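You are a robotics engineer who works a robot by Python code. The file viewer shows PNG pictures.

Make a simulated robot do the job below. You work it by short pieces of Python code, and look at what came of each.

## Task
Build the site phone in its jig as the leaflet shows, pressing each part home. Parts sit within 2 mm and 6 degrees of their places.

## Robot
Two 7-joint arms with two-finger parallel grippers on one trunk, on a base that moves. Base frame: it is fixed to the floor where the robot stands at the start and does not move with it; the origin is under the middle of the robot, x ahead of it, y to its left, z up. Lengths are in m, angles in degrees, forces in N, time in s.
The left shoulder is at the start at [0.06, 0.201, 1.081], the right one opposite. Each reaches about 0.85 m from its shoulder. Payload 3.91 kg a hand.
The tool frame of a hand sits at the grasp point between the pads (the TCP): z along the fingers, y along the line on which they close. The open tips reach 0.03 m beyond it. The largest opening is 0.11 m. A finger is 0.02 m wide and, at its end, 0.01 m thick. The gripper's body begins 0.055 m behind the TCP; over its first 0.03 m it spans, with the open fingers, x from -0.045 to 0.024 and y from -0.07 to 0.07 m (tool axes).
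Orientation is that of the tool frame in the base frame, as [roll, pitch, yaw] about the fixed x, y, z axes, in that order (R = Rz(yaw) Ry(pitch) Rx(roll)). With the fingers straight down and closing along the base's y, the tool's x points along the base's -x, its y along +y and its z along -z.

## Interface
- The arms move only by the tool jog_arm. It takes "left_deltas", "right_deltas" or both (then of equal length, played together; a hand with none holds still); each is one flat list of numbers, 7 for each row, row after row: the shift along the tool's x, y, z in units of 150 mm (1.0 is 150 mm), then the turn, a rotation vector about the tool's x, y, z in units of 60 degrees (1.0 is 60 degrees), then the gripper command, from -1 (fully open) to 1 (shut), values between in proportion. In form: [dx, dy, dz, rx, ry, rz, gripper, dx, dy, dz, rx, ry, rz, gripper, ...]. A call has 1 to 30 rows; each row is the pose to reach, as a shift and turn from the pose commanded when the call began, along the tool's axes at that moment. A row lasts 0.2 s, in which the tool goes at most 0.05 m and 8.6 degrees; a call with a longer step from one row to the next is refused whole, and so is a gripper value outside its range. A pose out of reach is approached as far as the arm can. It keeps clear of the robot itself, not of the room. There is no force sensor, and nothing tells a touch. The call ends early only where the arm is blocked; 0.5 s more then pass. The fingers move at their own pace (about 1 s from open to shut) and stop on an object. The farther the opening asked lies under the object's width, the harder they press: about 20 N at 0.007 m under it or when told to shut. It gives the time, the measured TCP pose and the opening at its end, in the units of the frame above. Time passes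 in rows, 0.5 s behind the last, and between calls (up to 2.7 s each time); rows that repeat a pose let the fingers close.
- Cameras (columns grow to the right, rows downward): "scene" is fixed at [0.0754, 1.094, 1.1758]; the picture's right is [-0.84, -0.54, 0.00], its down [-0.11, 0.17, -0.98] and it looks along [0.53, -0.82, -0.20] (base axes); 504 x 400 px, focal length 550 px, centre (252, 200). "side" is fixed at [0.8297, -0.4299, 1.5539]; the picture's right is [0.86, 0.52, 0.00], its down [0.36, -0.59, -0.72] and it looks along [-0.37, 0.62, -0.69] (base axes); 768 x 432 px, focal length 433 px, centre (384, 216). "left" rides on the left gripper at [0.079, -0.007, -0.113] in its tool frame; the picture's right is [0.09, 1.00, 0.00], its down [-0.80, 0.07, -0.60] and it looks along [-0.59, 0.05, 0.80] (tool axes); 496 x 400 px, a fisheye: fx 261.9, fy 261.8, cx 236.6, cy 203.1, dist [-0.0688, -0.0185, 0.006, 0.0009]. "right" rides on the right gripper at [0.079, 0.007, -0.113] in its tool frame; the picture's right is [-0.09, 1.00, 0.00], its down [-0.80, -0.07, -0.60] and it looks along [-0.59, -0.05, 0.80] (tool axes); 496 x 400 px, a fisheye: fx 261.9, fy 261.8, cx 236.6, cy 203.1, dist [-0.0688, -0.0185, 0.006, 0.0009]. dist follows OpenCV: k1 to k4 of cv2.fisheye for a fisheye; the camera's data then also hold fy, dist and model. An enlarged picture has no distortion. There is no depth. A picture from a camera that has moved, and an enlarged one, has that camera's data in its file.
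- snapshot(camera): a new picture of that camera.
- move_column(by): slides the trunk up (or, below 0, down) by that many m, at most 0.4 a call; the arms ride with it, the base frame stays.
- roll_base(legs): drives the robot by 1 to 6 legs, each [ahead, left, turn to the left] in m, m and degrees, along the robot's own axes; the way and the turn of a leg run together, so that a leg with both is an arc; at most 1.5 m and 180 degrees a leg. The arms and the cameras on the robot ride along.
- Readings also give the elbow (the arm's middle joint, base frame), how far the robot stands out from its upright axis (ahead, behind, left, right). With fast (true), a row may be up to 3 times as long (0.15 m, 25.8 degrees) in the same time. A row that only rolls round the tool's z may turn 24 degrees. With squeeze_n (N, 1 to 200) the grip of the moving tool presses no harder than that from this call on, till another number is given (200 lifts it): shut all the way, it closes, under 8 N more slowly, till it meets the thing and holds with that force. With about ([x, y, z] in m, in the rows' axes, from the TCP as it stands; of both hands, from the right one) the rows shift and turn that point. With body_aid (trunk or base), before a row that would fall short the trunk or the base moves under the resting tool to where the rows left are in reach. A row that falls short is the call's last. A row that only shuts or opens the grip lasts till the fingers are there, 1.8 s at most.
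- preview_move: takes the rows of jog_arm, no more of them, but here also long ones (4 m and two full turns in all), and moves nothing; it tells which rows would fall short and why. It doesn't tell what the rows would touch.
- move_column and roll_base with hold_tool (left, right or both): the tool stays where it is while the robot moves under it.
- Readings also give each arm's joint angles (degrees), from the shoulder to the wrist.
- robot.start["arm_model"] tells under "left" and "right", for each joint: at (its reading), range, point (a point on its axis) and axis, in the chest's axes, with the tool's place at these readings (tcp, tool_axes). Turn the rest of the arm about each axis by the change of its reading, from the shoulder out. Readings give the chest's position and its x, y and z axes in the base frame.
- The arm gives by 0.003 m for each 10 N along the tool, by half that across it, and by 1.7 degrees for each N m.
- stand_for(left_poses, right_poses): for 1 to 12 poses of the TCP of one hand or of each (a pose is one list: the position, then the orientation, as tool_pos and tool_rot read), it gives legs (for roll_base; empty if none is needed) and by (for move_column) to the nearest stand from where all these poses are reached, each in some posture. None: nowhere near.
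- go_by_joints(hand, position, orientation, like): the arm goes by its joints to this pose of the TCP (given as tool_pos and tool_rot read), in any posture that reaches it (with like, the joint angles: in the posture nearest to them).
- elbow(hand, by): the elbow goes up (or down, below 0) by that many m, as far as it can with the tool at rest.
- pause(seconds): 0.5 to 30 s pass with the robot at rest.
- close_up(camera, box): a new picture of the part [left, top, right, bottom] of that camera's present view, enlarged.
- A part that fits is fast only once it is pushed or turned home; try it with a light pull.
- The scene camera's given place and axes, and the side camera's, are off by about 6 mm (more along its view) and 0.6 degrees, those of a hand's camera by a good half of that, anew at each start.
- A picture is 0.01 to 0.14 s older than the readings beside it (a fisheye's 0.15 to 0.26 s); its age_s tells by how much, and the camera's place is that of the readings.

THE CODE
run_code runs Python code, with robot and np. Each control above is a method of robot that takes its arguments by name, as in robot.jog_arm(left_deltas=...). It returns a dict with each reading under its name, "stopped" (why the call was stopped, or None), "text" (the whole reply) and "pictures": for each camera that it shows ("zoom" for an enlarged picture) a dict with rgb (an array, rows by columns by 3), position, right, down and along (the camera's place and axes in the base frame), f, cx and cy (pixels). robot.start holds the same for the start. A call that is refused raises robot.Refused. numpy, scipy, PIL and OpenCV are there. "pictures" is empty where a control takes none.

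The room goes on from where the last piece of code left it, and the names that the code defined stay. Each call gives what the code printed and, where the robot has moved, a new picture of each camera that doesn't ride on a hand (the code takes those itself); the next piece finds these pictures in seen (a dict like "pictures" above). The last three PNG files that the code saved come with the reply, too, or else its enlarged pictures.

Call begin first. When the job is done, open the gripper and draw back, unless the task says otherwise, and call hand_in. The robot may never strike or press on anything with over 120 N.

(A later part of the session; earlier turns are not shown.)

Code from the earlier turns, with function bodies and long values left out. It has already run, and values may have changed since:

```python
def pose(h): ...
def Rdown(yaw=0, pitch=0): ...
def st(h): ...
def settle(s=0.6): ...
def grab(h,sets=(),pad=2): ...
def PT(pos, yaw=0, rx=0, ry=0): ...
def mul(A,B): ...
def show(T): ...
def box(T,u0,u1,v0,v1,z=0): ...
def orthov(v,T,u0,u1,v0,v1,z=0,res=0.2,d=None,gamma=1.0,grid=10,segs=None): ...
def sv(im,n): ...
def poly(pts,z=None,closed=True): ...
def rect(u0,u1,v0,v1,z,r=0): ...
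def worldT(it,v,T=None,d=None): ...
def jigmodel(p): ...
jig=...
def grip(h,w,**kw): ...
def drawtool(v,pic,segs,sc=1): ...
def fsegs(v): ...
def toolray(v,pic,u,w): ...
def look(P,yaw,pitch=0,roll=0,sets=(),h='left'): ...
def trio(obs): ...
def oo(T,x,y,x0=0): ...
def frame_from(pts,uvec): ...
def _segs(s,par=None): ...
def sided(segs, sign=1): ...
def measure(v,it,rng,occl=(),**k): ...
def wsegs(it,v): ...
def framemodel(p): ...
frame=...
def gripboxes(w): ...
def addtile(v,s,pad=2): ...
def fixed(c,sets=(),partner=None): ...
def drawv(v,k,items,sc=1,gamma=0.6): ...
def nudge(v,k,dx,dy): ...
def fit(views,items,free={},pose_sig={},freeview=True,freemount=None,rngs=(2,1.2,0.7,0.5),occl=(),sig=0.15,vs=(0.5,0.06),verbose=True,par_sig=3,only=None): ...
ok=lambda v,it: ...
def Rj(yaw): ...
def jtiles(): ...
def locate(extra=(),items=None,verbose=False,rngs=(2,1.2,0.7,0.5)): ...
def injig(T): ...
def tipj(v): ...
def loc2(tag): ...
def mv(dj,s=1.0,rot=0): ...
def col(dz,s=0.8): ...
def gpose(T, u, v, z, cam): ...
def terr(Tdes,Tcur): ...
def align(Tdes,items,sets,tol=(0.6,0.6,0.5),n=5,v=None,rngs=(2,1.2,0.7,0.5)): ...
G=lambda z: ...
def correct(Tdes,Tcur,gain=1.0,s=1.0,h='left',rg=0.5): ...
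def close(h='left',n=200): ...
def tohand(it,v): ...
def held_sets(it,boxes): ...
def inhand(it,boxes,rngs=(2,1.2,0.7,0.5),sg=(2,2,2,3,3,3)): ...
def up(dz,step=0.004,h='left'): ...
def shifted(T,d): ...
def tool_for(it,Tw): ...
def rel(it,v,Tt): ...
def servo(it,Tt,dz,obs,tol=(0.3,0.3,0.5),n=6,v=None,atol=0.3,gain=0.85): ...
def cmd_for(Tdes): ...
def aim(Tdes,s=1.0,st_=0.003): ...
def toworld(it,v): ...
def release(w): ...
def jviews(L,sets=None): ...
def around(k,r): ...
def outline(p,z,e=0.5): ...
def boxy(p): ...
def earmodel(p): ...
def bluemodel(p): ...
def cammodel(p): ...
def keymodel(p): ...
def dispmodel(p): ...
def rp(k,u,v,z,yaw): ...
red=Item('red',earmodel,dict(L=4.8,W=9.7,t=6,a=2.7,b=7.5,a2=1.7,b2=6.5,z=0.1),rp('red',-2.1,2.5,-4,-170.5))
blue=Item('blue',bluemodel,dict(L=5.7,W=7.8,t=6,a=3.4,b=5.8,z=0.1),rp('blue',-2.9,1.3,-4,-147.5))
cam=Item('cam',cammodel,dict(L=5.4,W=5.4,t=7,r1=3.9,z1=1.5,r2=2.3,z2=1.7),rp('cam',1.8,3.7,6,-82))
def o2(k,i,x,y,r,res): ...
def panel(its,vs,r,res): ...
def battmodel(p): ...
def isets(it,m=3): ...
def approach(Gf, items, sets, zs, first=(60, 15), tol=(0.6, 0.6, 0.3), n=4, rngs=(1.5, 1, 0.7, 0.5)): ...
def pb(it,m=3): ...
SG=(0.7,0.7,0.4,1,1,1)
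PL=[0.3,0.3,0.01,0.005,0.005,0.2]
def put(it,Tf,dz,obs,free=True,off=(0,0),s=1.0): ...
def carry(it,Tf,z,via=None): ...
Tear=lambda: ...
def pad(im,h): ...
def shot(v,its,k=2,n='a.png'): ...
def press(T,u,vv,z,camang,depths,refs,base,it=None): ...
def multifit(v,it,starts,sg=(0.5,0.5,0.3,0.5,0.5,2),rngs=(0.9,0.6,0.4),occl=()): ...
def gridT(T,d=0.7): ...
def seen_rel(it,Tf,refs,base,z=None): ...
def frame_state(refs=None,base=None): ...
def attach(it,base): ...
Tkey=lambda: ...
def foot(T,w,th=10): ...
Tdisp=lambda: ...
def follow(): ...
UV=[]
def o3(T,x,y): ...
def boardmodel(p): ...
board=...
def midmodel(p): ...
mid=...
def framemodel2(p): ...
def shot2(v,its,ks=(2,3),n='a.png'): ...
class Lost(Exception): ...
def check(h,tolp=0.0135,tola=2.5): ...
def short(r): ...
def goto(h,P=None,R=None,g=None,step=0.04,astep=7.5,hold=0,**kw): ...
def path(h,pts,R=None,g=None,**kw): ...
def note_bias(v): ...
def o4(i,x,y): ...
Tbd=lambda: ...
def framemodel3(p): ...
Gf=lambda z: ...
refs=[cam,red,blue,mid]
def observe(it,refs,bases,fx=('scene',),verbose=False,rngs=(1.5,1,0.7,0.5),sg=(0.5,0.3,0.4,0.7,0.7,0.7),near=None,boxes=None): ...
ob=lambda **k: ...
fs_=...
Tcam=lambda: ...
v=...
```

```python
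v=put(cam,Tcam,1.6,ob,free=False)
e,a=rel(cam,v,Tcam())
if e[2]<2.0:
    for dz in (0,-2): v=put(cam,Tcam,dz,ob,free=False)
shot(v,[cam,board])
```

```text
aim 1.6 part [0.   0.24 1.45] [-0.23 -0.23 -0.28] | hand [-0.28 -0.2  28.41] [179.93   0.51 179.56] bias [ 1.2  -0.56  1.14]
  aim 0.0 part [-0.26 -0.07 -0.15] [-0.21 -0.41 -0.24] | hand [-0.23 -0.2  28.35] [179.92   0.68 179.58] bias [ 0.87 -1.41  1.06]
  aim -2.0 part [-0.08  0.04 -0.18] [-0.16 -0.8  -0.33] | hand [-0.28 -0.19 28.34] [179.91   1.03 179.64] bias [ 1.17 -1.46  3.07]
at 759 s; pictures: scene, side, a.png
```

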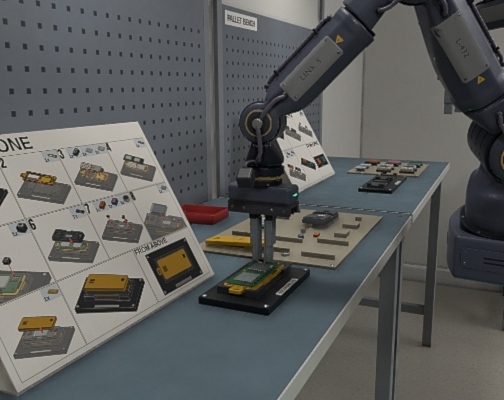

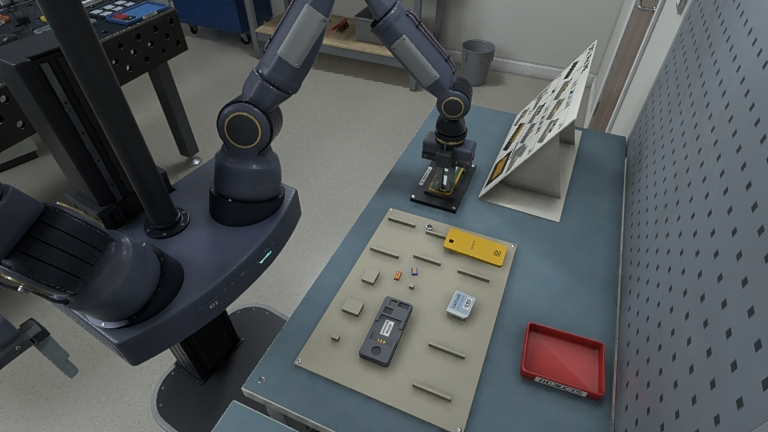

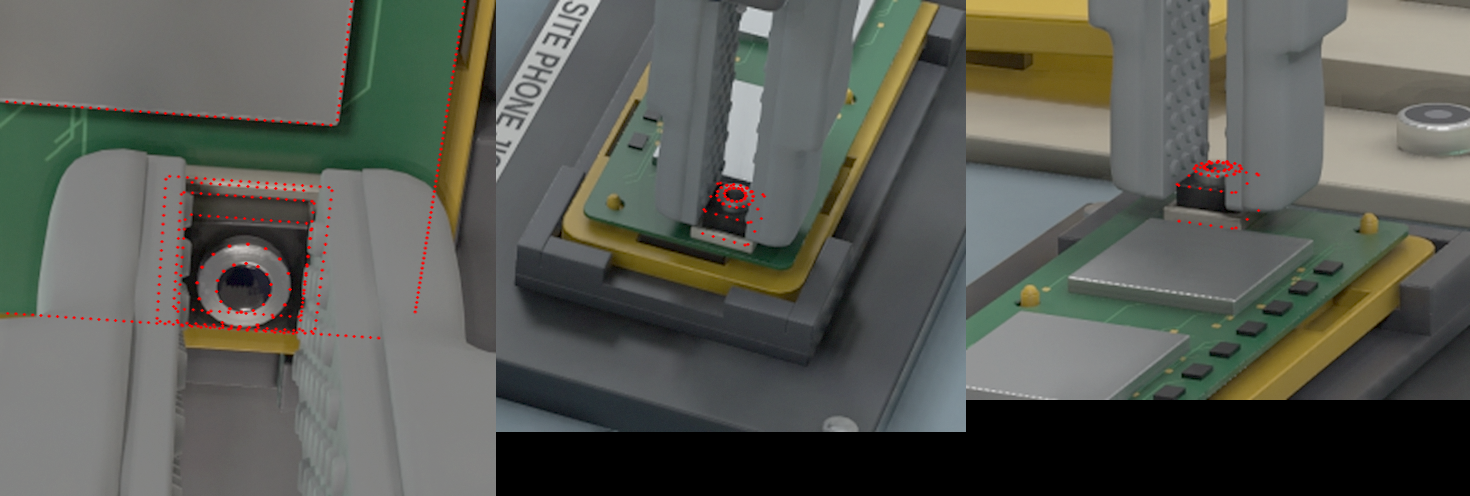

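```python
v=put(cam,Tcam,-5,ob,free=False);settle(0.5)
v=put(cam,Tcam,-0.3,ob,free=False)
def states(its,occl=(),near=()):
    v=grab('left',jtiles()+list(near));fit([v],[jig],rngs=(2,1.2,0.7,0.5),verbose=False,occl=list(its)+list(occl),vs=(1,0.06))
    fs_=[fixed(c,[box(jig.T,-70,0,-30,30,10),box(jig.T,0,70,-30,30,10)],partner=v) for c in('side','scene')]
    T0=[i.T for i in its]
    fit([v]+fs_,its,pose_sig={i.name:[1,1,2,2,2,1] for i in its},rngs=(1.5,1,0.7,0.5),verbose=False,freeview=False,occl=occl)
    for i,T in zip(its,T0): print('  %s in jig'%i.name,*show(injig(i.T)));i.T=T
    print('   tip',tipj(v).round(2),'w',v.w);v.others=fs_;return v
v=states([frame,board],[cam])
aim(tool_for(cam,shifted(Tcam(),[0,0,1.3])));v=states([frame,board],[cam])
sv(np.hstack([pad(f.tiles[1]['rgb'],432) for f in v.others]),'a.png')
```

```text
aim -5.0 part [ 0.09  0.07 -0.21] [ 0.23  0.01 -0.33] | hand [-0.27 -0.18 28.14] [179.9    0.86 179.52] bias [ 1.34 -1.67  5.87]
  aim -0.3 part [0.05 0.14 0.35] [-0.08 -0.12  0.03] | hand [-0.21 -0.19 28.09] [179.89   0.75 179.45] bias [ 0.66 -1.8   1.87]
  frame in jig [-0.39  0.06  4.74] [-0.04 -0.05  0.09]
  board in jig [-0.98  0.13  8.69] [ 0.05 -0.18  0.16]
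   tip [49.56  8.46 13.75] w 0.0101
  frame in jig [-0.33  0.05  5.13] [-0.03 -0.38  0.14]
  board in jig [-1.03 -0.26  9.38] [ 0.1  -0.7   0.07]
   tip [49.5   8.11 14.9 ] w 0.0101
at 764 s; pictures: scene, side, a.png
```

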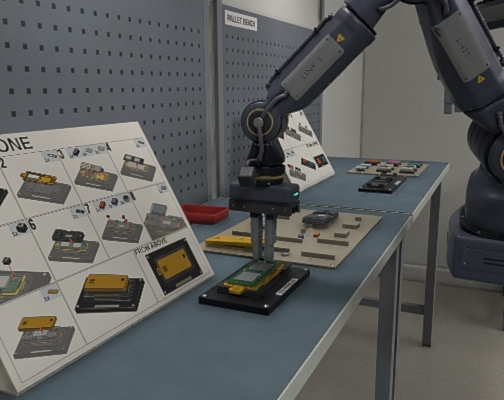

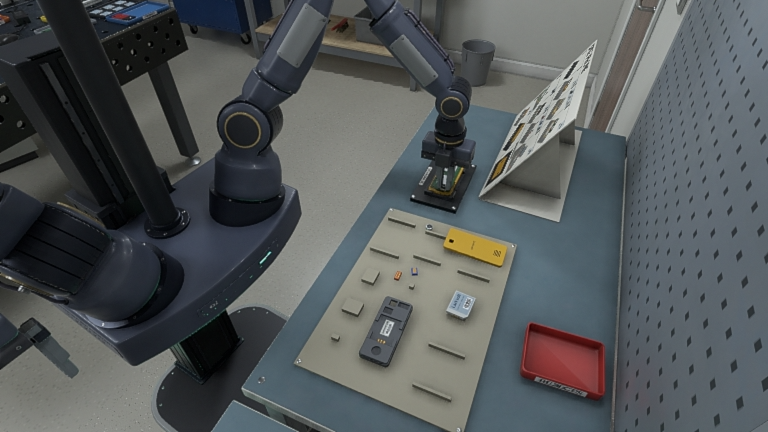

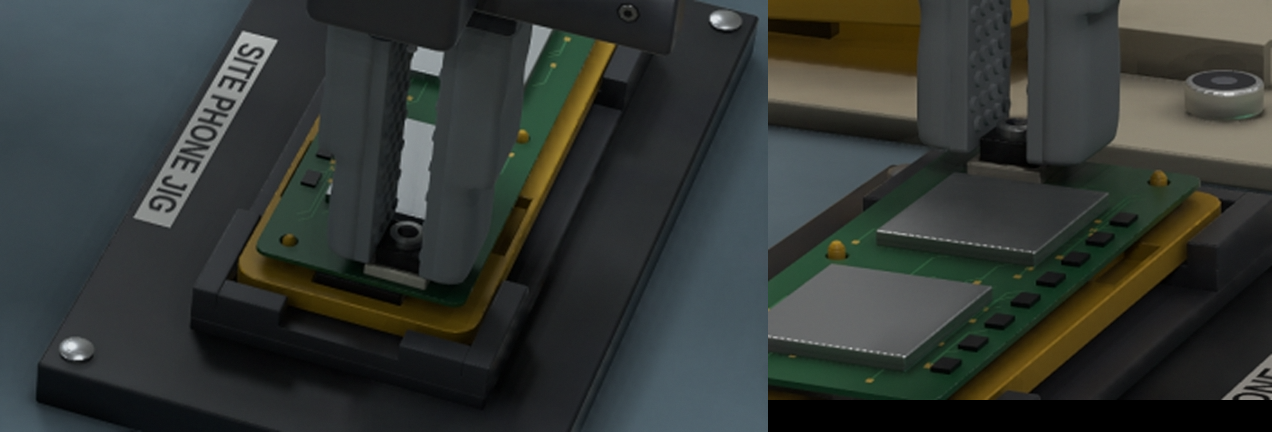

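```python
aim(tool_for(cam,shifted(Tcam(),[0.4,0,-1.5])));v=put(cam,Tcam,-3.5,ob,free=False,off=(0.4,0))
v=put(cam,Tcam,-0.8,ob,free=False,off=(0.2,0))
toworld(cam,v);release(0.016);up(10,0.003);grip('left',0.04);up(30,0.015);settle()
v=states([frame,board],[cam])
cam.model=lambda p:[s for s in cammodel(p) if len(s)==2]
v=observe(cam,[jig,frame,board],[frame,board],fx=('side','scene'),near=[isets(cam,8),box(board.T,0,62,-26,26)],verbose=True);print(rel(cam,v,Tcam()),rel(board,v,Tbd()),show(injig(frame.T)))
shot(v,[cam,board])
```

```text
aim -3.5 part [ 0.11  0.08 -0.04] [-0.08  0.09  0.05] | hand [-0.23 -0.2  28.11] [179.87   0.58 179.37] bias [ 0.57 -1.31  4.75]
  aim -0.8 part [0.1  0.1  0.08] [-0.18  0.22  0.12] | hand [-0.23 -0.18 28.11] [179.87   0.42 179.27] bias [ 0.57 -1.59  2.15]
  frame in jig [-0.45 -0.52  4.73] [-0.03 -0.02  0.11]
  board in jig [-0.9  -0.91  8.58] [ 0.01 -0.01  0.12]
   tip [49.26  6.82 52.99] w 0.0401
 jig [left n=710 med=0.048 in=0.91]
 frame [left n=211 med=0.040 in=0.99] T=[524.47 374.32 875.13] [-81.9   -0.09   0.02] sd=[0.03 0.07 0.01 0.   0.   0.04]
 board [left n=500 med=0.064 in=0.91] T=[524.03 374.56 878.85] [-81.89  -0.06   0.18] sd=[0.03 0.05 0.01 0.   0.   0.04]
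 cam [left n=54 med=0.057 in=0.70] [side n=51 med=0.083 in=0.84] [scene n=53 med=0.090 in=0.87] T=[539.11 325.36 885.54] [-81.65  -0.19  -0.07] sd=[0.06 0.08 0.08 0.57 0.58 0.65]
(array([0.1484, 0.0771, 0.0987]), array([-0.2492, -0.1319,  0.2382])) (array([-0.2942, -0.3951,  0.0225]), array([0.1574, 0.0324, 0.0111])) (array([-0.6 , -0.48,  4.99]), array([ 0.01, -0.08,  0.06]))
at 775 s; pictures: scene, side, a.png
```

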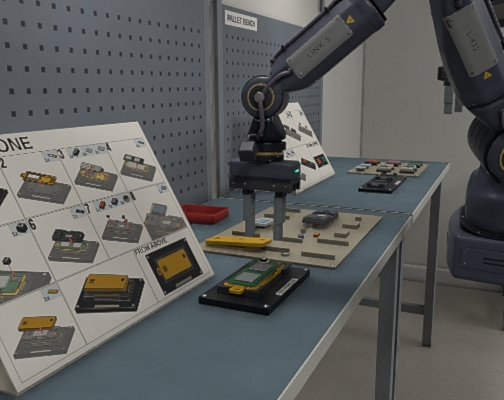

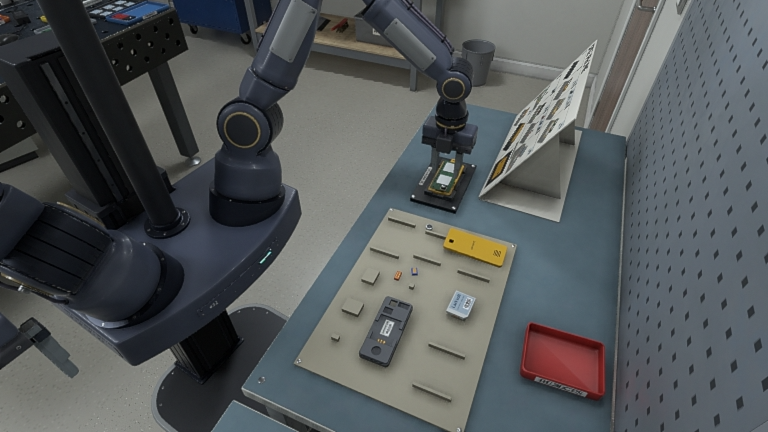

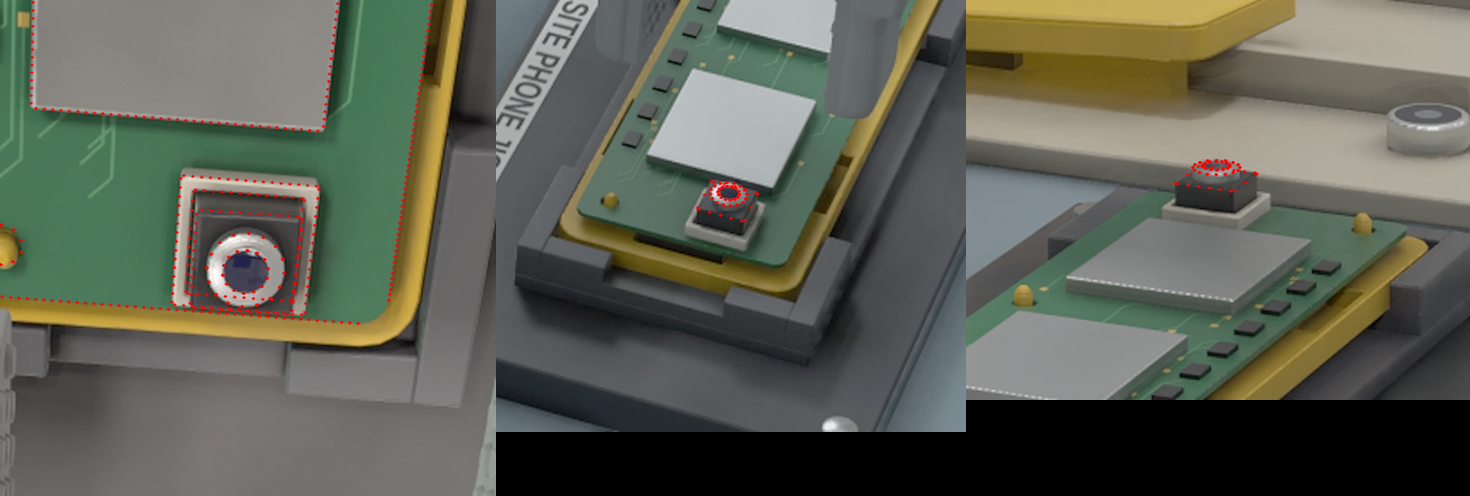

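```python
up(50,0.02);grip('left',0.068)
goto('left',[0.57,0.15,0.99],Rdown(8))
Gf=lambda z:gpose(mid.T,-4.4,0,z,180);print(show(Gf(0)))
goto('left',[0.618,-0.07,0.98],Rdown(98.7));st('left')
goto('left',*Gf(30),step=0.02);settle(1)
MB=[(-67,0,-31,31,-5),(0,67,-31,31,-5)]
sets=[box(mid.T,*b) for b in MB]+[box(mid.T,-30,20,-55,55,-10)]
v=grab('left',sets);fit([v],[mid],vs=(0.6,0.06));print(v.d)
sv(orthov(v,mid.T,-75,75,-55,55,z=-11,res=0.16,gamma=0.7,segs=[(foot(Gf(-11),68),(255,0,0))]),'a.png')
```

```text
(array([618.85, -76.18, 904.95]), array([ -81.32,    3.03, -179.71]))
left [0.6173, -0.07, 0.9823] [-179.8, -0.1, -81.3] w 0.0681 err [-0.7  0.   2.3] [-0.07 -0.21  0.  ] q [-40.4, 42.8, -25.1, 91.6, -2.3, 55.3, 120.7] t 784.2
 mid [left n=504 med=0.059 in=0.91]
[ 0.0005 -0.0001 -0.0003 -0.0001 -0.0001 -0.0003]
at 787 s; pictures: scene, side, a.png
```

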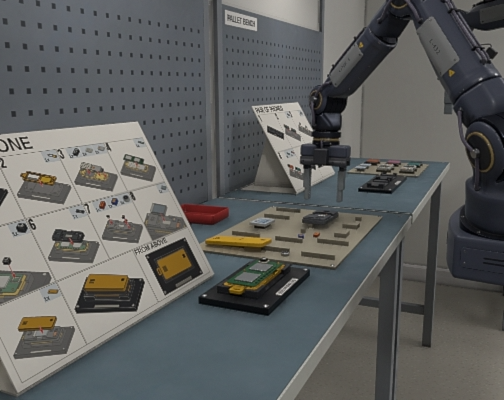

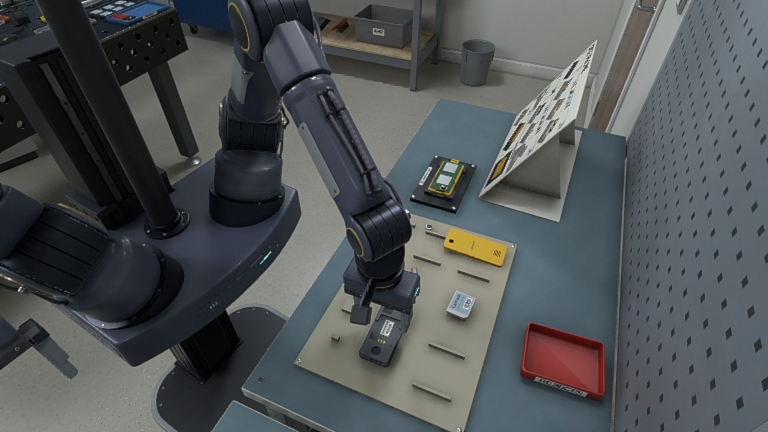

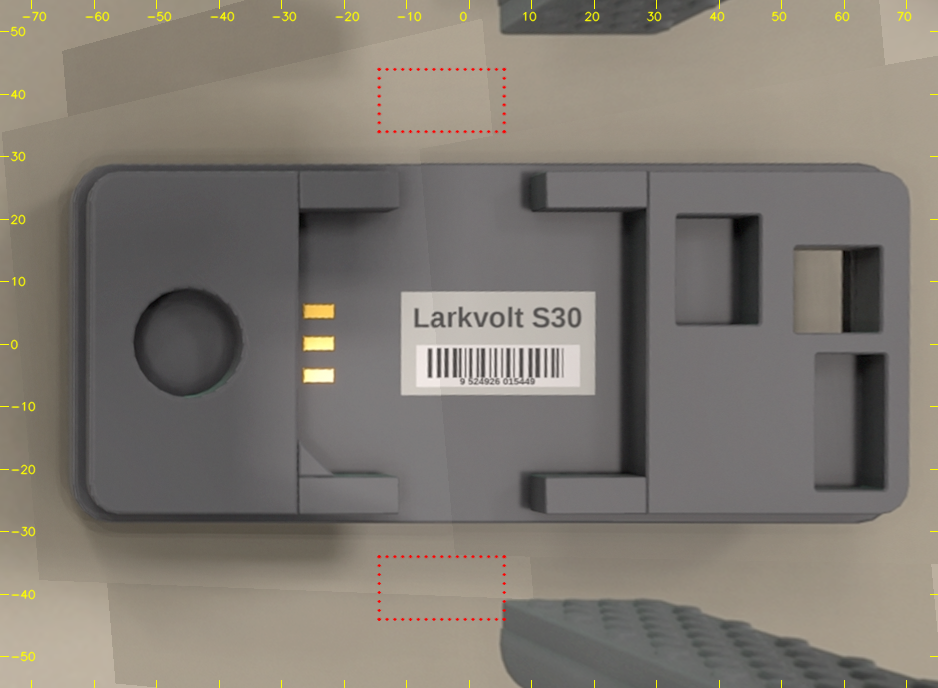

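```python
sets=sets[:2]
v=approach(Gf,[mid],sets,[0,-6,-10.3],first=(8,),tol=(1.0,0.6,0.7))
MIDW=mid.T
tohand(mid,v);print(show(mid.T));close()
mid.T=(mid.T[0]*[1,0,1]+[0,-0.0002,0],mid.T[1])
v=inhand(mid,MB,sg=(1,1,1,1.5,1.5,1.5))
assert 0.053<v.w<0.057
up(12,0.002);v=inhand(mid,MB,sg=(1,1,1,1.5,1.5,1.5))
up(40,0.008)
f=fixed('scene',[box(mul(pose('left'),mid.T),-70,70,-35,35,-8)])
sv(np.hstack([drawv(v,0,[mid]),drawv(v,1,[mid]),pad(f.tiles[0]['rgb'],496)]),'a.png')
```

```text
mid [left n=448 med=0.068 in=0.98]
  to go [  1.55   2.24 -20.94] [ 0.39  0.09 -0.02] d [-0.2  0.1 -0.3] bias [-2.  -2.   2.5]
  to go [ -0.31  -1.63 -10.05] [-0.03  0.22 -0.01] d [-0.5 -0.1 -0.4] bias [-0.4 -1.4  2.3]
  to go [-0.42  0.16 -5.42] [-0.09  0.22 -0.06] d [0.  0.5 0.1] bias [-1.4 -1.4  3.6]
  to go [ 0.21  0.06 -0.22] [-0.03  0.2  -0.03] d [ 0.8 -0.3  0.4] bias [-1.3 -1.8  3. ]
(array([-4.58, -0.05, 19.96]), array([-179.97,    0.2 ,  179.97]))
width 0.0554
 mid [left n=414 med=0.057 in=0.93] T=[-4.73 -0.14 20.27] [179.97  -0.36 179.62] sd=[0.06 0.04 0.11 0.3  0.15 0.06]
   tip in part [-4.67  0.2  -9.81] w 0.0554
 mid [left n=414 med=0.055 in=0.95] T=[-4.73 -0.15 20.34] [179.94  -0.26 179.64] sd=[0.05 0.04 0.11 0.31 0.15 0.06]
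   tip in part [-4.69  0.22 -9.73] w 0.0554
at 800 s; pictures: scene, side, a.png
```

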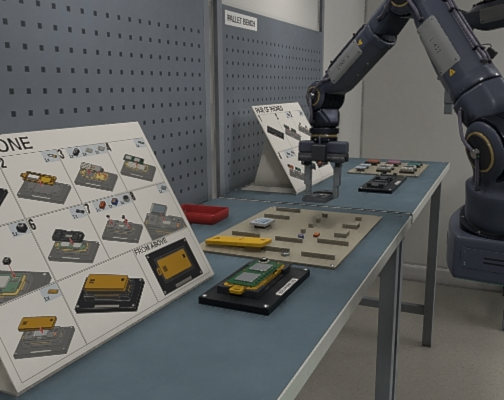

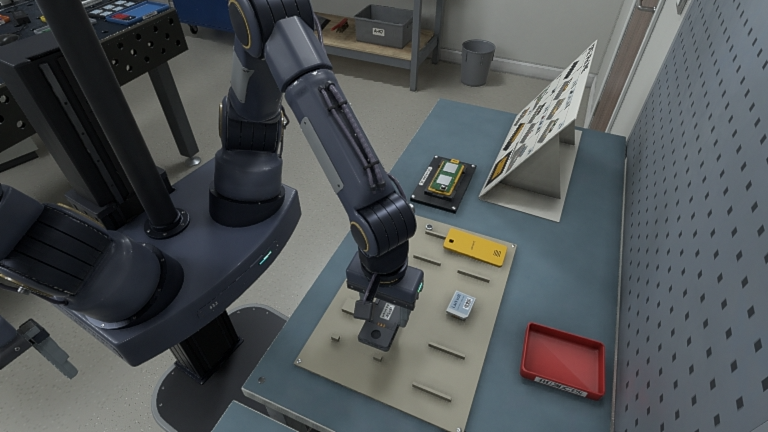

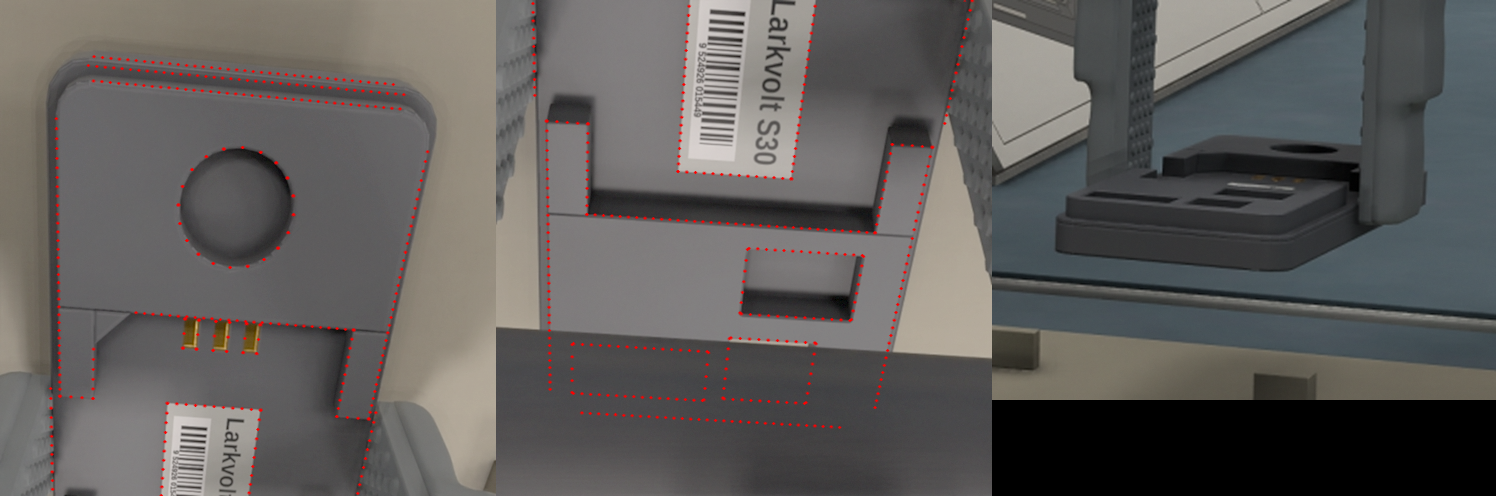

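```python
Tmid=lambda:shifted(frame.T,[0,0,mid.par['t']])
goto('left',[0.60,-0.03,0.98],Rdown(98),step=0.02)
goto('left',[0.56,0.08,0.98],Rdown(8),step=0.02,astep=6);st('left')
carry(mid,Tmid,24)
ob=lambda **k:observe(mid,[jig,frame],[frame],**{'fx':('side','scene'),'boxes':MB,'sg':(0.5,0.3,0.4,0.5,0.5,0.5),**k})
v=ob(verbose=True);print(rel(mid,v,Tmid()))
fit([v]+v.others+UV,[jig,frame,mid],rngs=(0.5,),only=lambda a,b:a is v or (b is mid and a in v.others),verbose=False,freeview=False,free={'mid':['L2','t','z2']},pose_sig={'mid':[0.3,0.3,0.3,0.3,0.3,0.3]},par_sig=0.5)
print({k:round(mid.par[k],2) for k in('L2','t','z2')},rel(mid,v,Tmid()));note_bias(v)
shot2(v,[mid])
```

```text
left [0.5588, 0.0798, 0.9827] [-179.6, 0.1, -172.3] w 0.0554 err [-1.2 -0.2  2.7] [-0.38 -0.15 -0.3 ] q [-14.9, 22.6, -10.9, 110.4, -20.2, 50.6, 25.9] t 805.0
 jig [left n=397 med=0.037 in=0.91]
 frame [left n=33 med=0.044 in=1.00] T=[524.5  374.27 875.13] [-81.91  -0.09   0.02] sd=[0.18 0.09 0.01 0.   0.   0.14]
 mid [left n=403 med=0.074 in=0.85] [side n=551 med=0.086 in=0.74] [scene n=497 med=0.108 in=0.65] T=[-4.89 -0.18 20.56] [179.9   -0.09 179.45] sd=[0.04 0.03 0.07 0.08 0.05 0.04]
(array([ 1.496 , -0.0562, 24.8659]), array([ 0.1491, -0.3237, -0.0137]))
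{'L2': np.float64(63.01), 't': np.float64(12.77), 'z2': np.float64(-4.4)} (array([ 1.5238, -0.0549, 24.8841]), array([ 0.1792, -0.3546, -0.0117]))
at 813 s; pictures: scene, side, a.png
```

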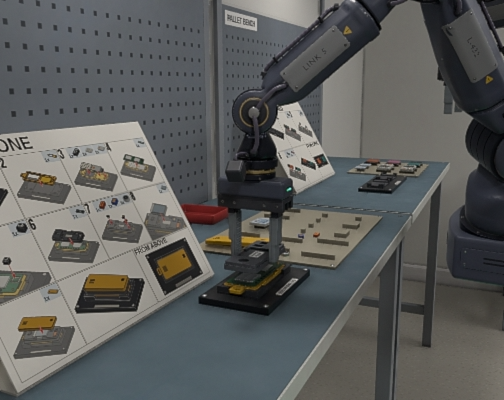

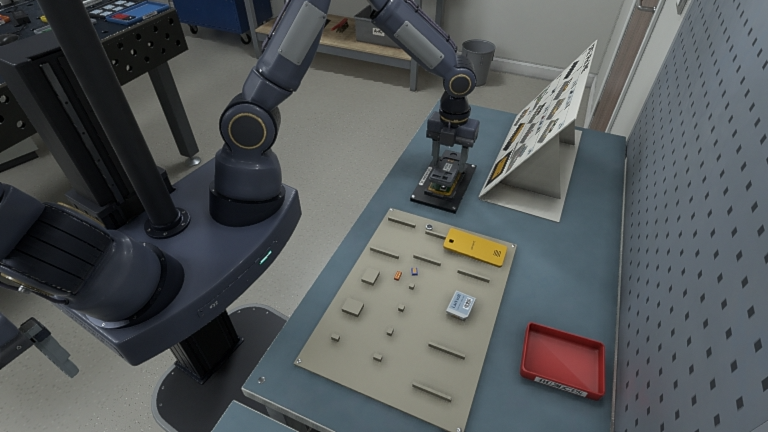

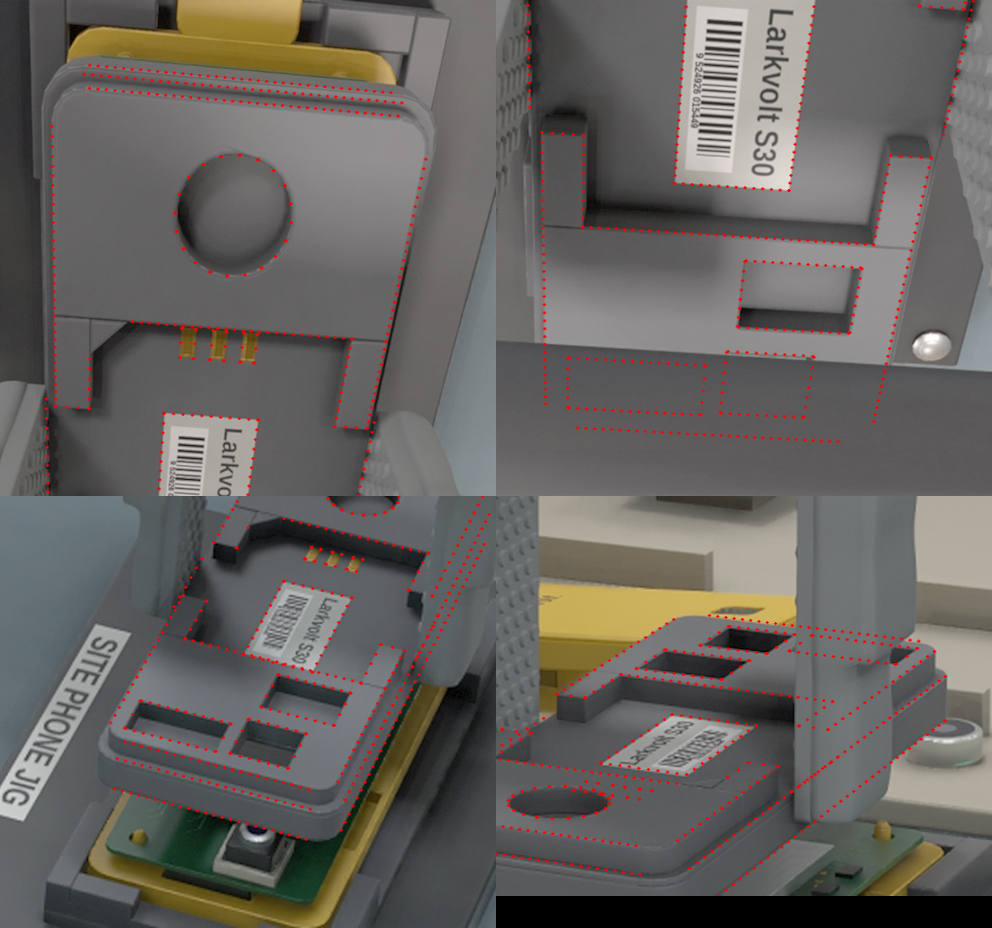

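```python
O=(0.1,-0.1)
for dz in (18,14,10,7): v=put(mid,Tmid,dz,ob,off=O)
e,a=rel(mid,v,Tmid())
if np.abs(e[:2]).max()<0.9:
    v=put(mid,Tmid,4,ob,free=False,off=O);e,a=rel(mid,v,Tmid())
    if e[2]<4.9: v=put(mid,Tmid,1.5,ob,free=False,off=O)
shot2(v,[mid])
```

```text
aim 18.0 part [-0.09  0.06 18.19] [-0.06  0.22 -0.06] | hand [-4.9  -0.13 20.6 ] [179.96  -0.11 179.44] bias [ 0.3  -1.2   1.27]
  aim 14.0 part [-0.25 -0.37 13.78] [ 0.21 -0.22 -0.03] | hand [-4.97 -0.16 20.65] [179.91  -0.12 179.6 ] bias [-0.06 -0.45  0.98]
  aim 10.0 part [ 0.25  0.   10.38] [ 0.24 -0.27 -0.04] | hand [-4.95 -0.17 20.66] [179.92  -0.08 179.65] bias [ 0.34 -1.21  1.48]
  aim 7.0 part [0.29 0.02 6.84] [-0.17  0.11 -0.03] | hand [-4.96 -0.19 20.7 ] [179.91  -0.04 179.62] bias [ 0.4  -1.2   1.09]
  aim 4.0 part [0.49 0.05 5.  ] [-0.13  0.12 -0.01] | hand [-4.94 -0.18 20.68] [179.89  -0.04 179.62] bias [ 0.41 -1.45  2.18]
at 822 s; pictures: scene, side, a.png
```

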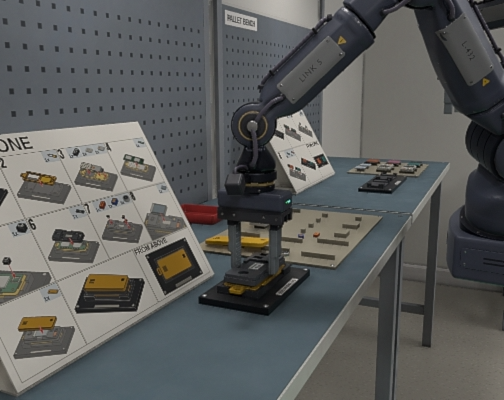

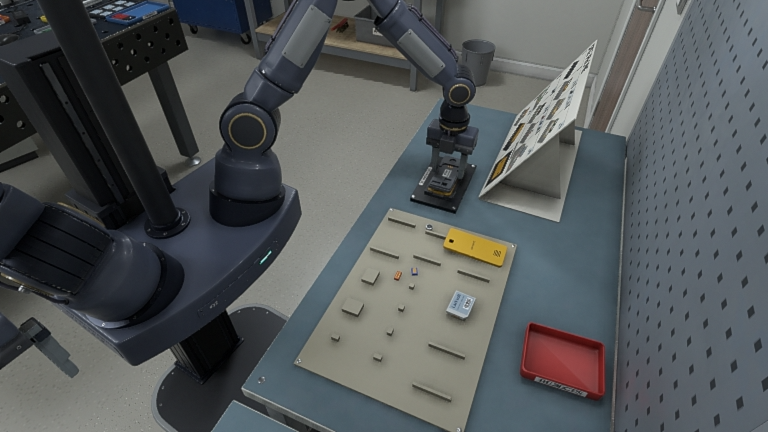

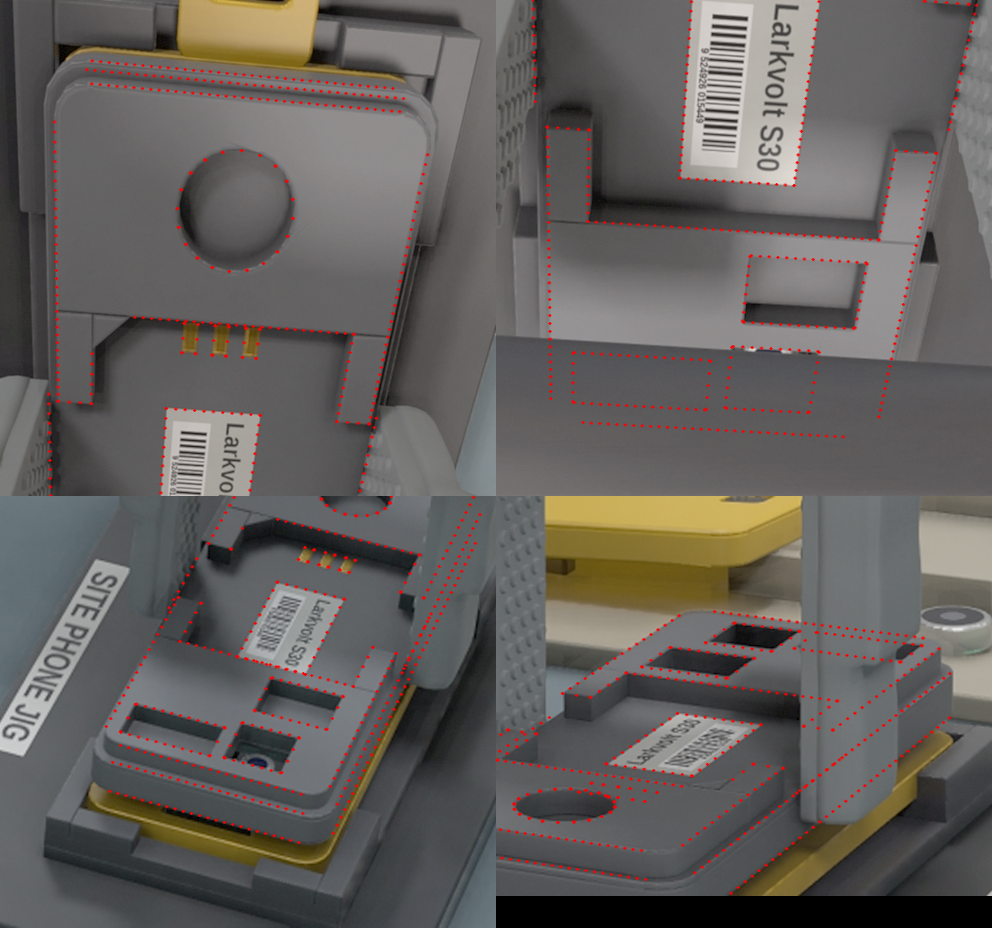

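```python
for dz in (2.5,0.5,-1.5):
    v=put(mid,Tmid,dz,ob,free=False,off=O);e,a=rel(mid,v,Tmid())
    if e[2]>dz+2.0: break
shot2(v,[mid])
```

```text
aim 2.5 part [0.03 0.48 3.18] [-0.17  0.18 -0.06] | hand [-4.89 -0.17 20.58] [179.93  -0.12 179.59] bias [ 0.8  -1.    1.77]
  aim 0.5 part [0.24 0.52 1.38] [-0.18  0.08 -0.01] | hand [-4.88 -0.16 20.58] [179.88  -0.07 179.58] bias [ 0.81 -1.07  2.07]
  aim -1.5 part [0.67 0.21 0.11] [-0.22  0.14  0.05] | hand [-4.95 -0.13 20.65] [179.91  -0.06 179.46] bias [ 0.66 -1.46  2.87]
at 827 s; pictures: scene, side, a.png
```

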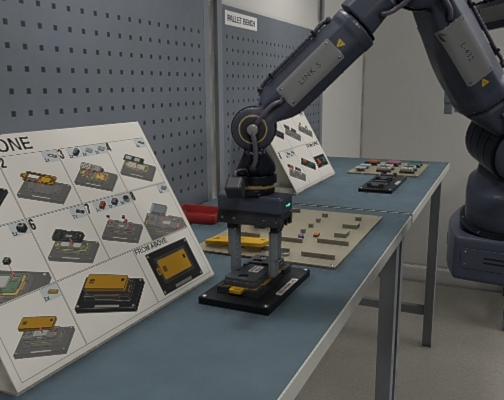

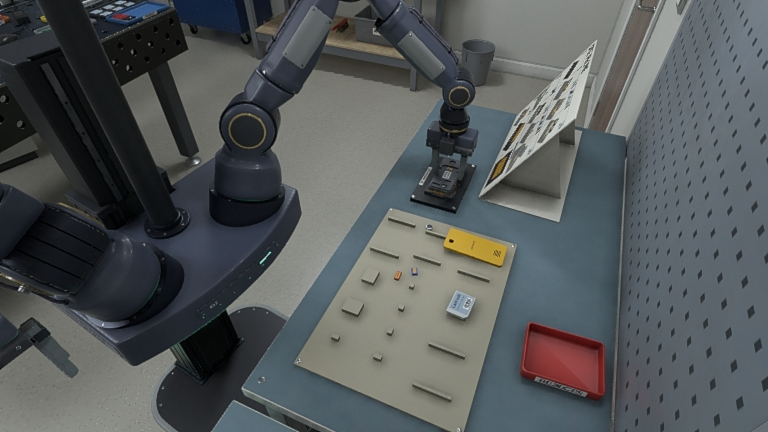

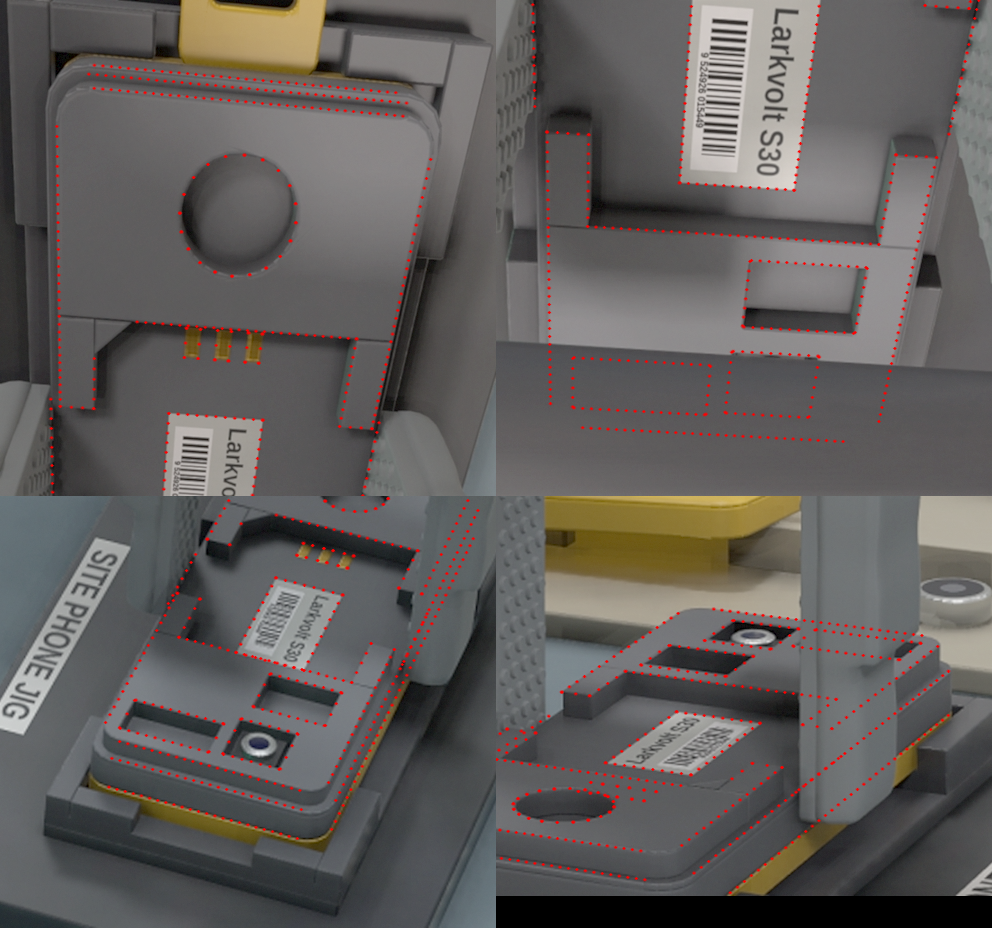

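```python
v=put(mid,Tmid,-0.5,ob,free=False,off=(-0.3,-0.2));print('    frame',*show(injig(frame.T)))
for dz in (-3,-6,-8):
    v=put(mid,Tmid,dz,ob,free=False,off=(-0.2,-0.2));print('    frame',*show(injig(frame.T)))
f=fixed('scene',[box(jig.T,-80,-40,-30,30,8)]);f2=fixed('side',[box(jig.T,45,72,-30,30,8)])
sv(np.hstack([pad(f.tiles[0]['rgb'],432),f2.tiles[0]['rgb']]),'a.png')
```

```text
aim -0.5 part [0.63 0.23 0.22] [-0.33 -0.03  0.04] | hand [-4.94 -0.14 20.7 ] [179.94  -0.03 179.41] bias [ 0.88 -1.93  1.95]
    frame [-1.14 -0.25  4.99] [-0.05 -0.08  0.06]
  aim -3.0 part [0.66 0.24 0.06] [-0.22  0.11  0.09] | hand [-4.94 -0.15 20.68] [179.91  -0.07 179.43] bias [ 0.87 -1.85  4.23]
    frame [-1.15 -0.15  4.99] [-0.07 -0.08  0.06]
  aim -6.0 part [ 0.69  0.31 -0.01] [-0.17  0.16  0.13] | hand [-4.95 -0.13 20.66] [179.89  -0.07 179.45] bias [ 0.92 -1.84  7.16]
    frame [-1.15 -0.03  4.99] [-0.09 -0.08  0.06]
  aim -8.0 part [ 0.7   0.27 -0.03] [-0.09  0.18  0.13] | hand [-4.95 -0.13 20.66] [179.89  -0.08 179.44] bias [ 0.89 -1.87  9.17]
    frame [-1.15  0.04  4.99] [-0.1  -0.08  0.06]
at 832 s; pictures: scene, side, a.png
```

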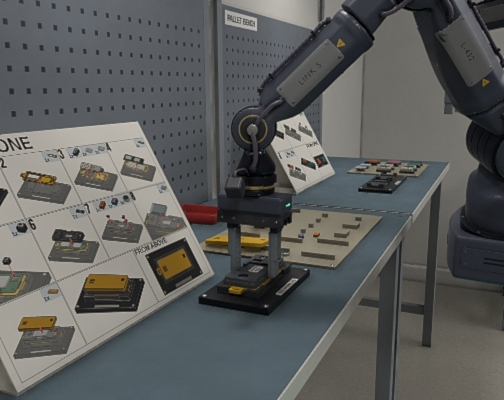

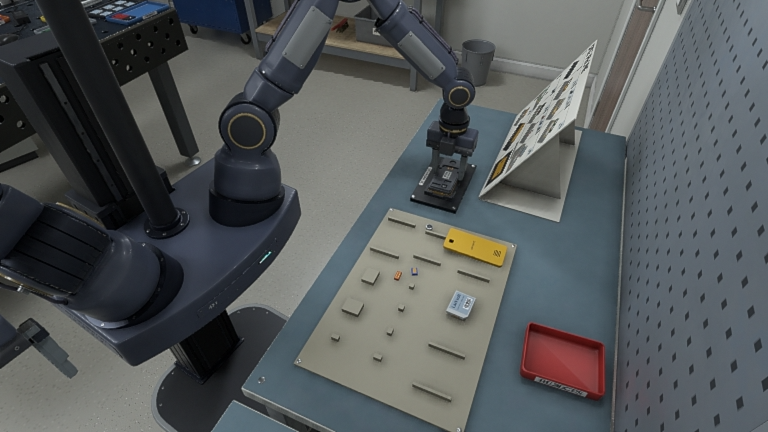

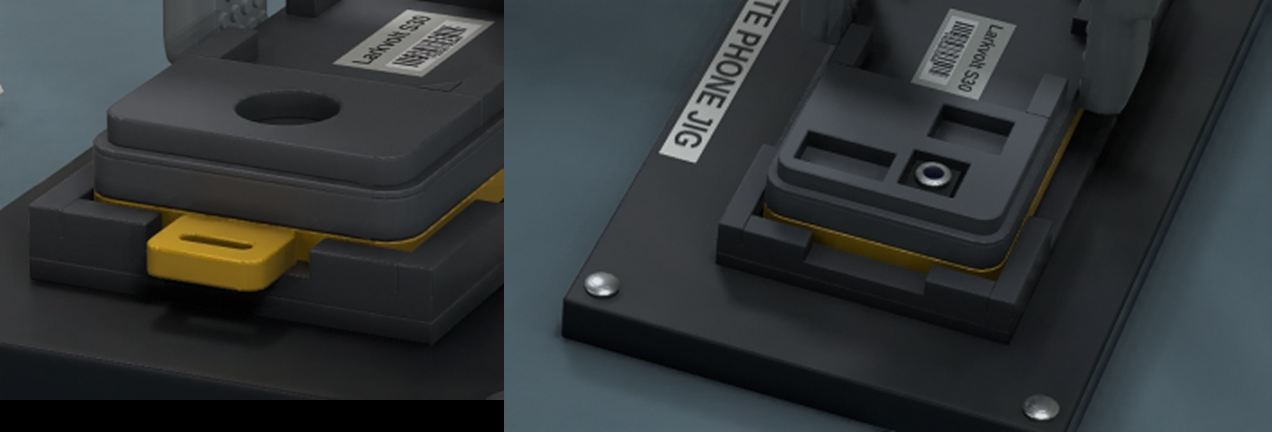

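```python
frame.T=mul(jig.T,PT([-0.0006,-0.0001,0.0049],0))
aim(tool_for(mid,shifted(Tmid(),[0.1,0,-0.5])))
def ends(n):
    f=fixed('scene',[box(jig.T,-80,-50,-30,10,6)]);f2=fixed('side',[box(jig.T,55,72,-10,30,6)])
    return np.hstack([pad(f.tiles[0]['rgb'],432),f2.tiles[0]['rgb']])
i1=ends(0)
aim(tool_for(mid,shifted(Tmid(),[0.1,0,1.5])))
v=states([frame],[mid]);print(rel(mid,v,Tmid()))
sv(np.vstack([i1,ends(0)]),'a.png')
```

```text
frame in jig [0.14 0.4  6.44] [-0.11 -0.64 -0.14]
   tip [-4.07  0.78  9.7 ] w 0.0554
(array([1.4506, 0.6749, 1.4418]), array([-0.224 , -0.1461, -0.0263]))
at 836 s; pictures: scene, side, a.png
```

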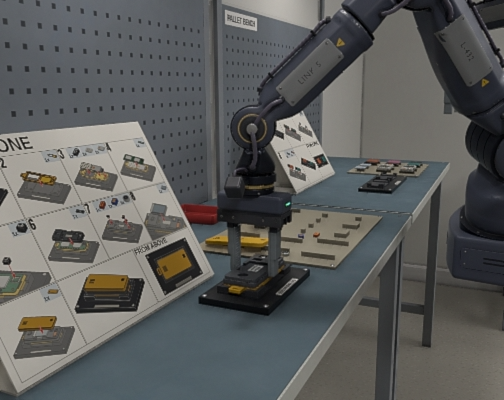

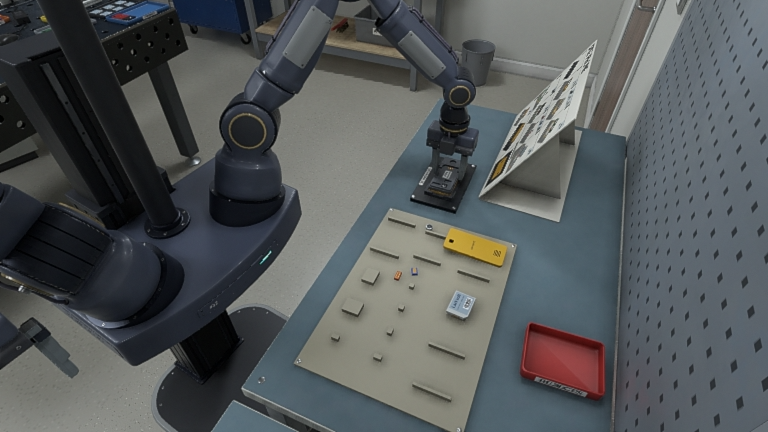

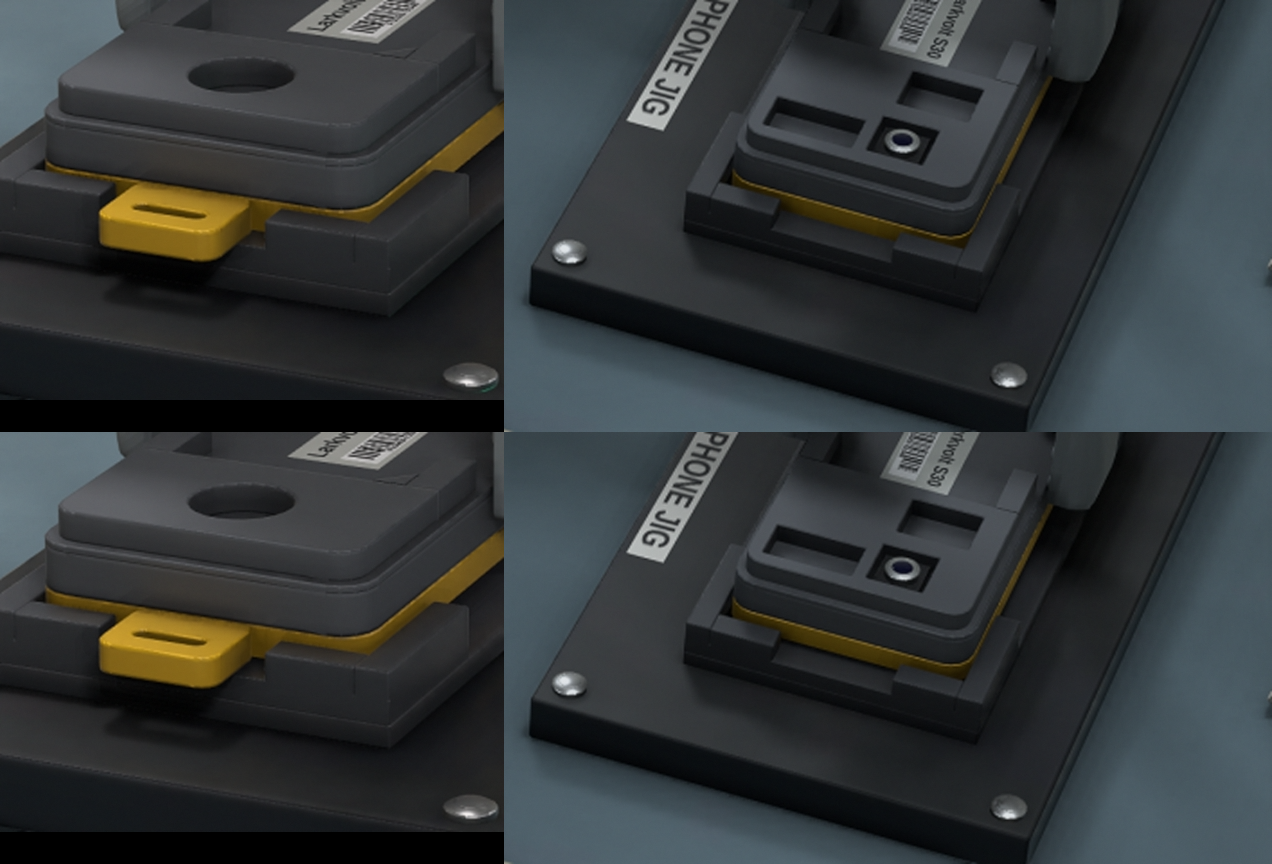

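```python
for dz in (-1,-4,-0.7): aim(tool_for(mid,shifted(Tmid(),[0.6,0.2,dz])))
v=ob(fx=());print(rel(mid,v,Tmid()))
toworld(mid,v);release(0.064);up(15,0.004);up(50,0.02);grip('left',0.11)
ms=[box(mid.T,*b) for b in MB]
AV=jviews([(30,0,100,-82,0),(0,20,110,8,-5),(-25,0,100,98,0),(0,0,100,8,12)],sets=jtiles()+ms);st('left')
goto('left',[0.56,0.0,1.0],Rdown(-30));settle()
fs_=[fixed(c,[box(jig.T,-70,0,-30,30,12),box(jig.T,0,70,-30,30,12)]) for c in('side','scene')]
for f in fs_: f.vs=(0.05,0.003)
def midmodel2(p):
    s=midmodel(p);out=[]
    for x in s:
        A,B=x[0].copy(),x[1].copy()
        if abs(A[0]-p.L)<1e-6 and abs(B[0]-p.L)<1e-6: A[0]=B[0]=p.Lp
        out.append((A,B)+tuple(x[2:]))
    return out
mid.model=midmodel2;mid.par['Lp']=61.5;mid.par['L']=61.6;mid.par['L2']=63.6
frame.T=shifted(mid.T,[-0.3,-0.2,-12.8])
fit(AV,[jig],rngs=(2,1.2,0.7),occl=[mid],verbose=False)
fit(AV+fs_,[jig,mid,frame],pose_sig={'mid':[1,1,1,0.5,0.5,0.5],'frame':[1,1,0.3,0.2,0.2,0.3]},rngs=(1,0.7,0.5),verbose=False)
fit(AV+fs_,[jig,mid,frame],free={'mid':list(mid.par)},pose_sig={'mid':[1,1,1,0.5,0.5,0.5],'frame':[1,1,0.3,0.2,0.2,0.3]},rngs=(0.6,0.5,0.4),par_sig=0.5)
print(show(injig(mid.T)),show(injig(frame.T)))
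sv(orthov(AV[1],mid.T,-82,72,-36,36,res=0.125,gamma=0.6,grid=5,segs=[(wsegs(mid,AV[1]),(255,0,0))]),'a.png')
```

```text
(array([0.5978, 0.5188, 0.3023]), array([-0.0903,  0.0201,  0.0438]))
left [0.527, 0.3736, 0.9728] [-179.9, 12.2, -172.0] w 0.1095 err [ 1.9 -0.2  2.7] [-0.07 -0.21 -0.02] q [27.6, 15.6, -15.2, 101.9, -5.5, 39.7, -32.0] t 858.9
 jig [left n=2994 med=0.052 in=0.87] [side n=685 med=0.040 in=0.89] [scene n=217 med=0.081 in=0.96]
 mid [left n=2166 med=0.051 in=0.90] [side n=704 med=0.081 in=0.89] [scene n=668 med=0.042 in=0.93] T=[525.52 374.21 888.13] [-82.04  -0.03   0.03] sd=[0.02 0.07 0.03 0.02 0.05 0.02] {'L': 61.93, 'W': 25.82, 'g0': -15.19, 'g1': 6.94, 'bv': 20.28, 'b0': -30.57, 'b1': 22.01, 'L2': 63.59, 'W2': 27.74, 'z2': -4.92, 't': 12.59, 'su': -46.97, 'sr': 8.23, 'm0': 26.36, 'm1': 38.93, 'm2': 2.66, 'm3': 19.2, 'c0': 44.11, 'c1': 57.01, 'c2': 1.52, 'c3': 14.42, 'r0': 47.18, 'r1': 57.85, 'r2': -22.19, 'r3': -1.69, 'l0': -13.13, 'l1': 16.81, 'lv': 8.0, 'lz': -4.49, 'k0': -28.34, 'k1': -23.35, 'kd': 4.97, 'kb': 1.21, 'kz': -4.45, 'Lp': 61.4}
 frame [left n=303 med=0.136 in=0.69] [side n=154 med=0.068 in=0.90] [scene n=155 med=0.073 in=0.59] T=[525.38 374.29 875.45] [-81.98  -0.1   -0.16] sd=[0.03 0.05 0.05 0.05 0.12 0.04]
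(array([-0.34,  0.53, 17.98]), array([-0.13, -0.02,  0.06])) (array([-0.44,  0.41,  5.31]), array([-0.07, -0.09, -0.13]))
at 863 s; pictures: scene, side, a.png
```

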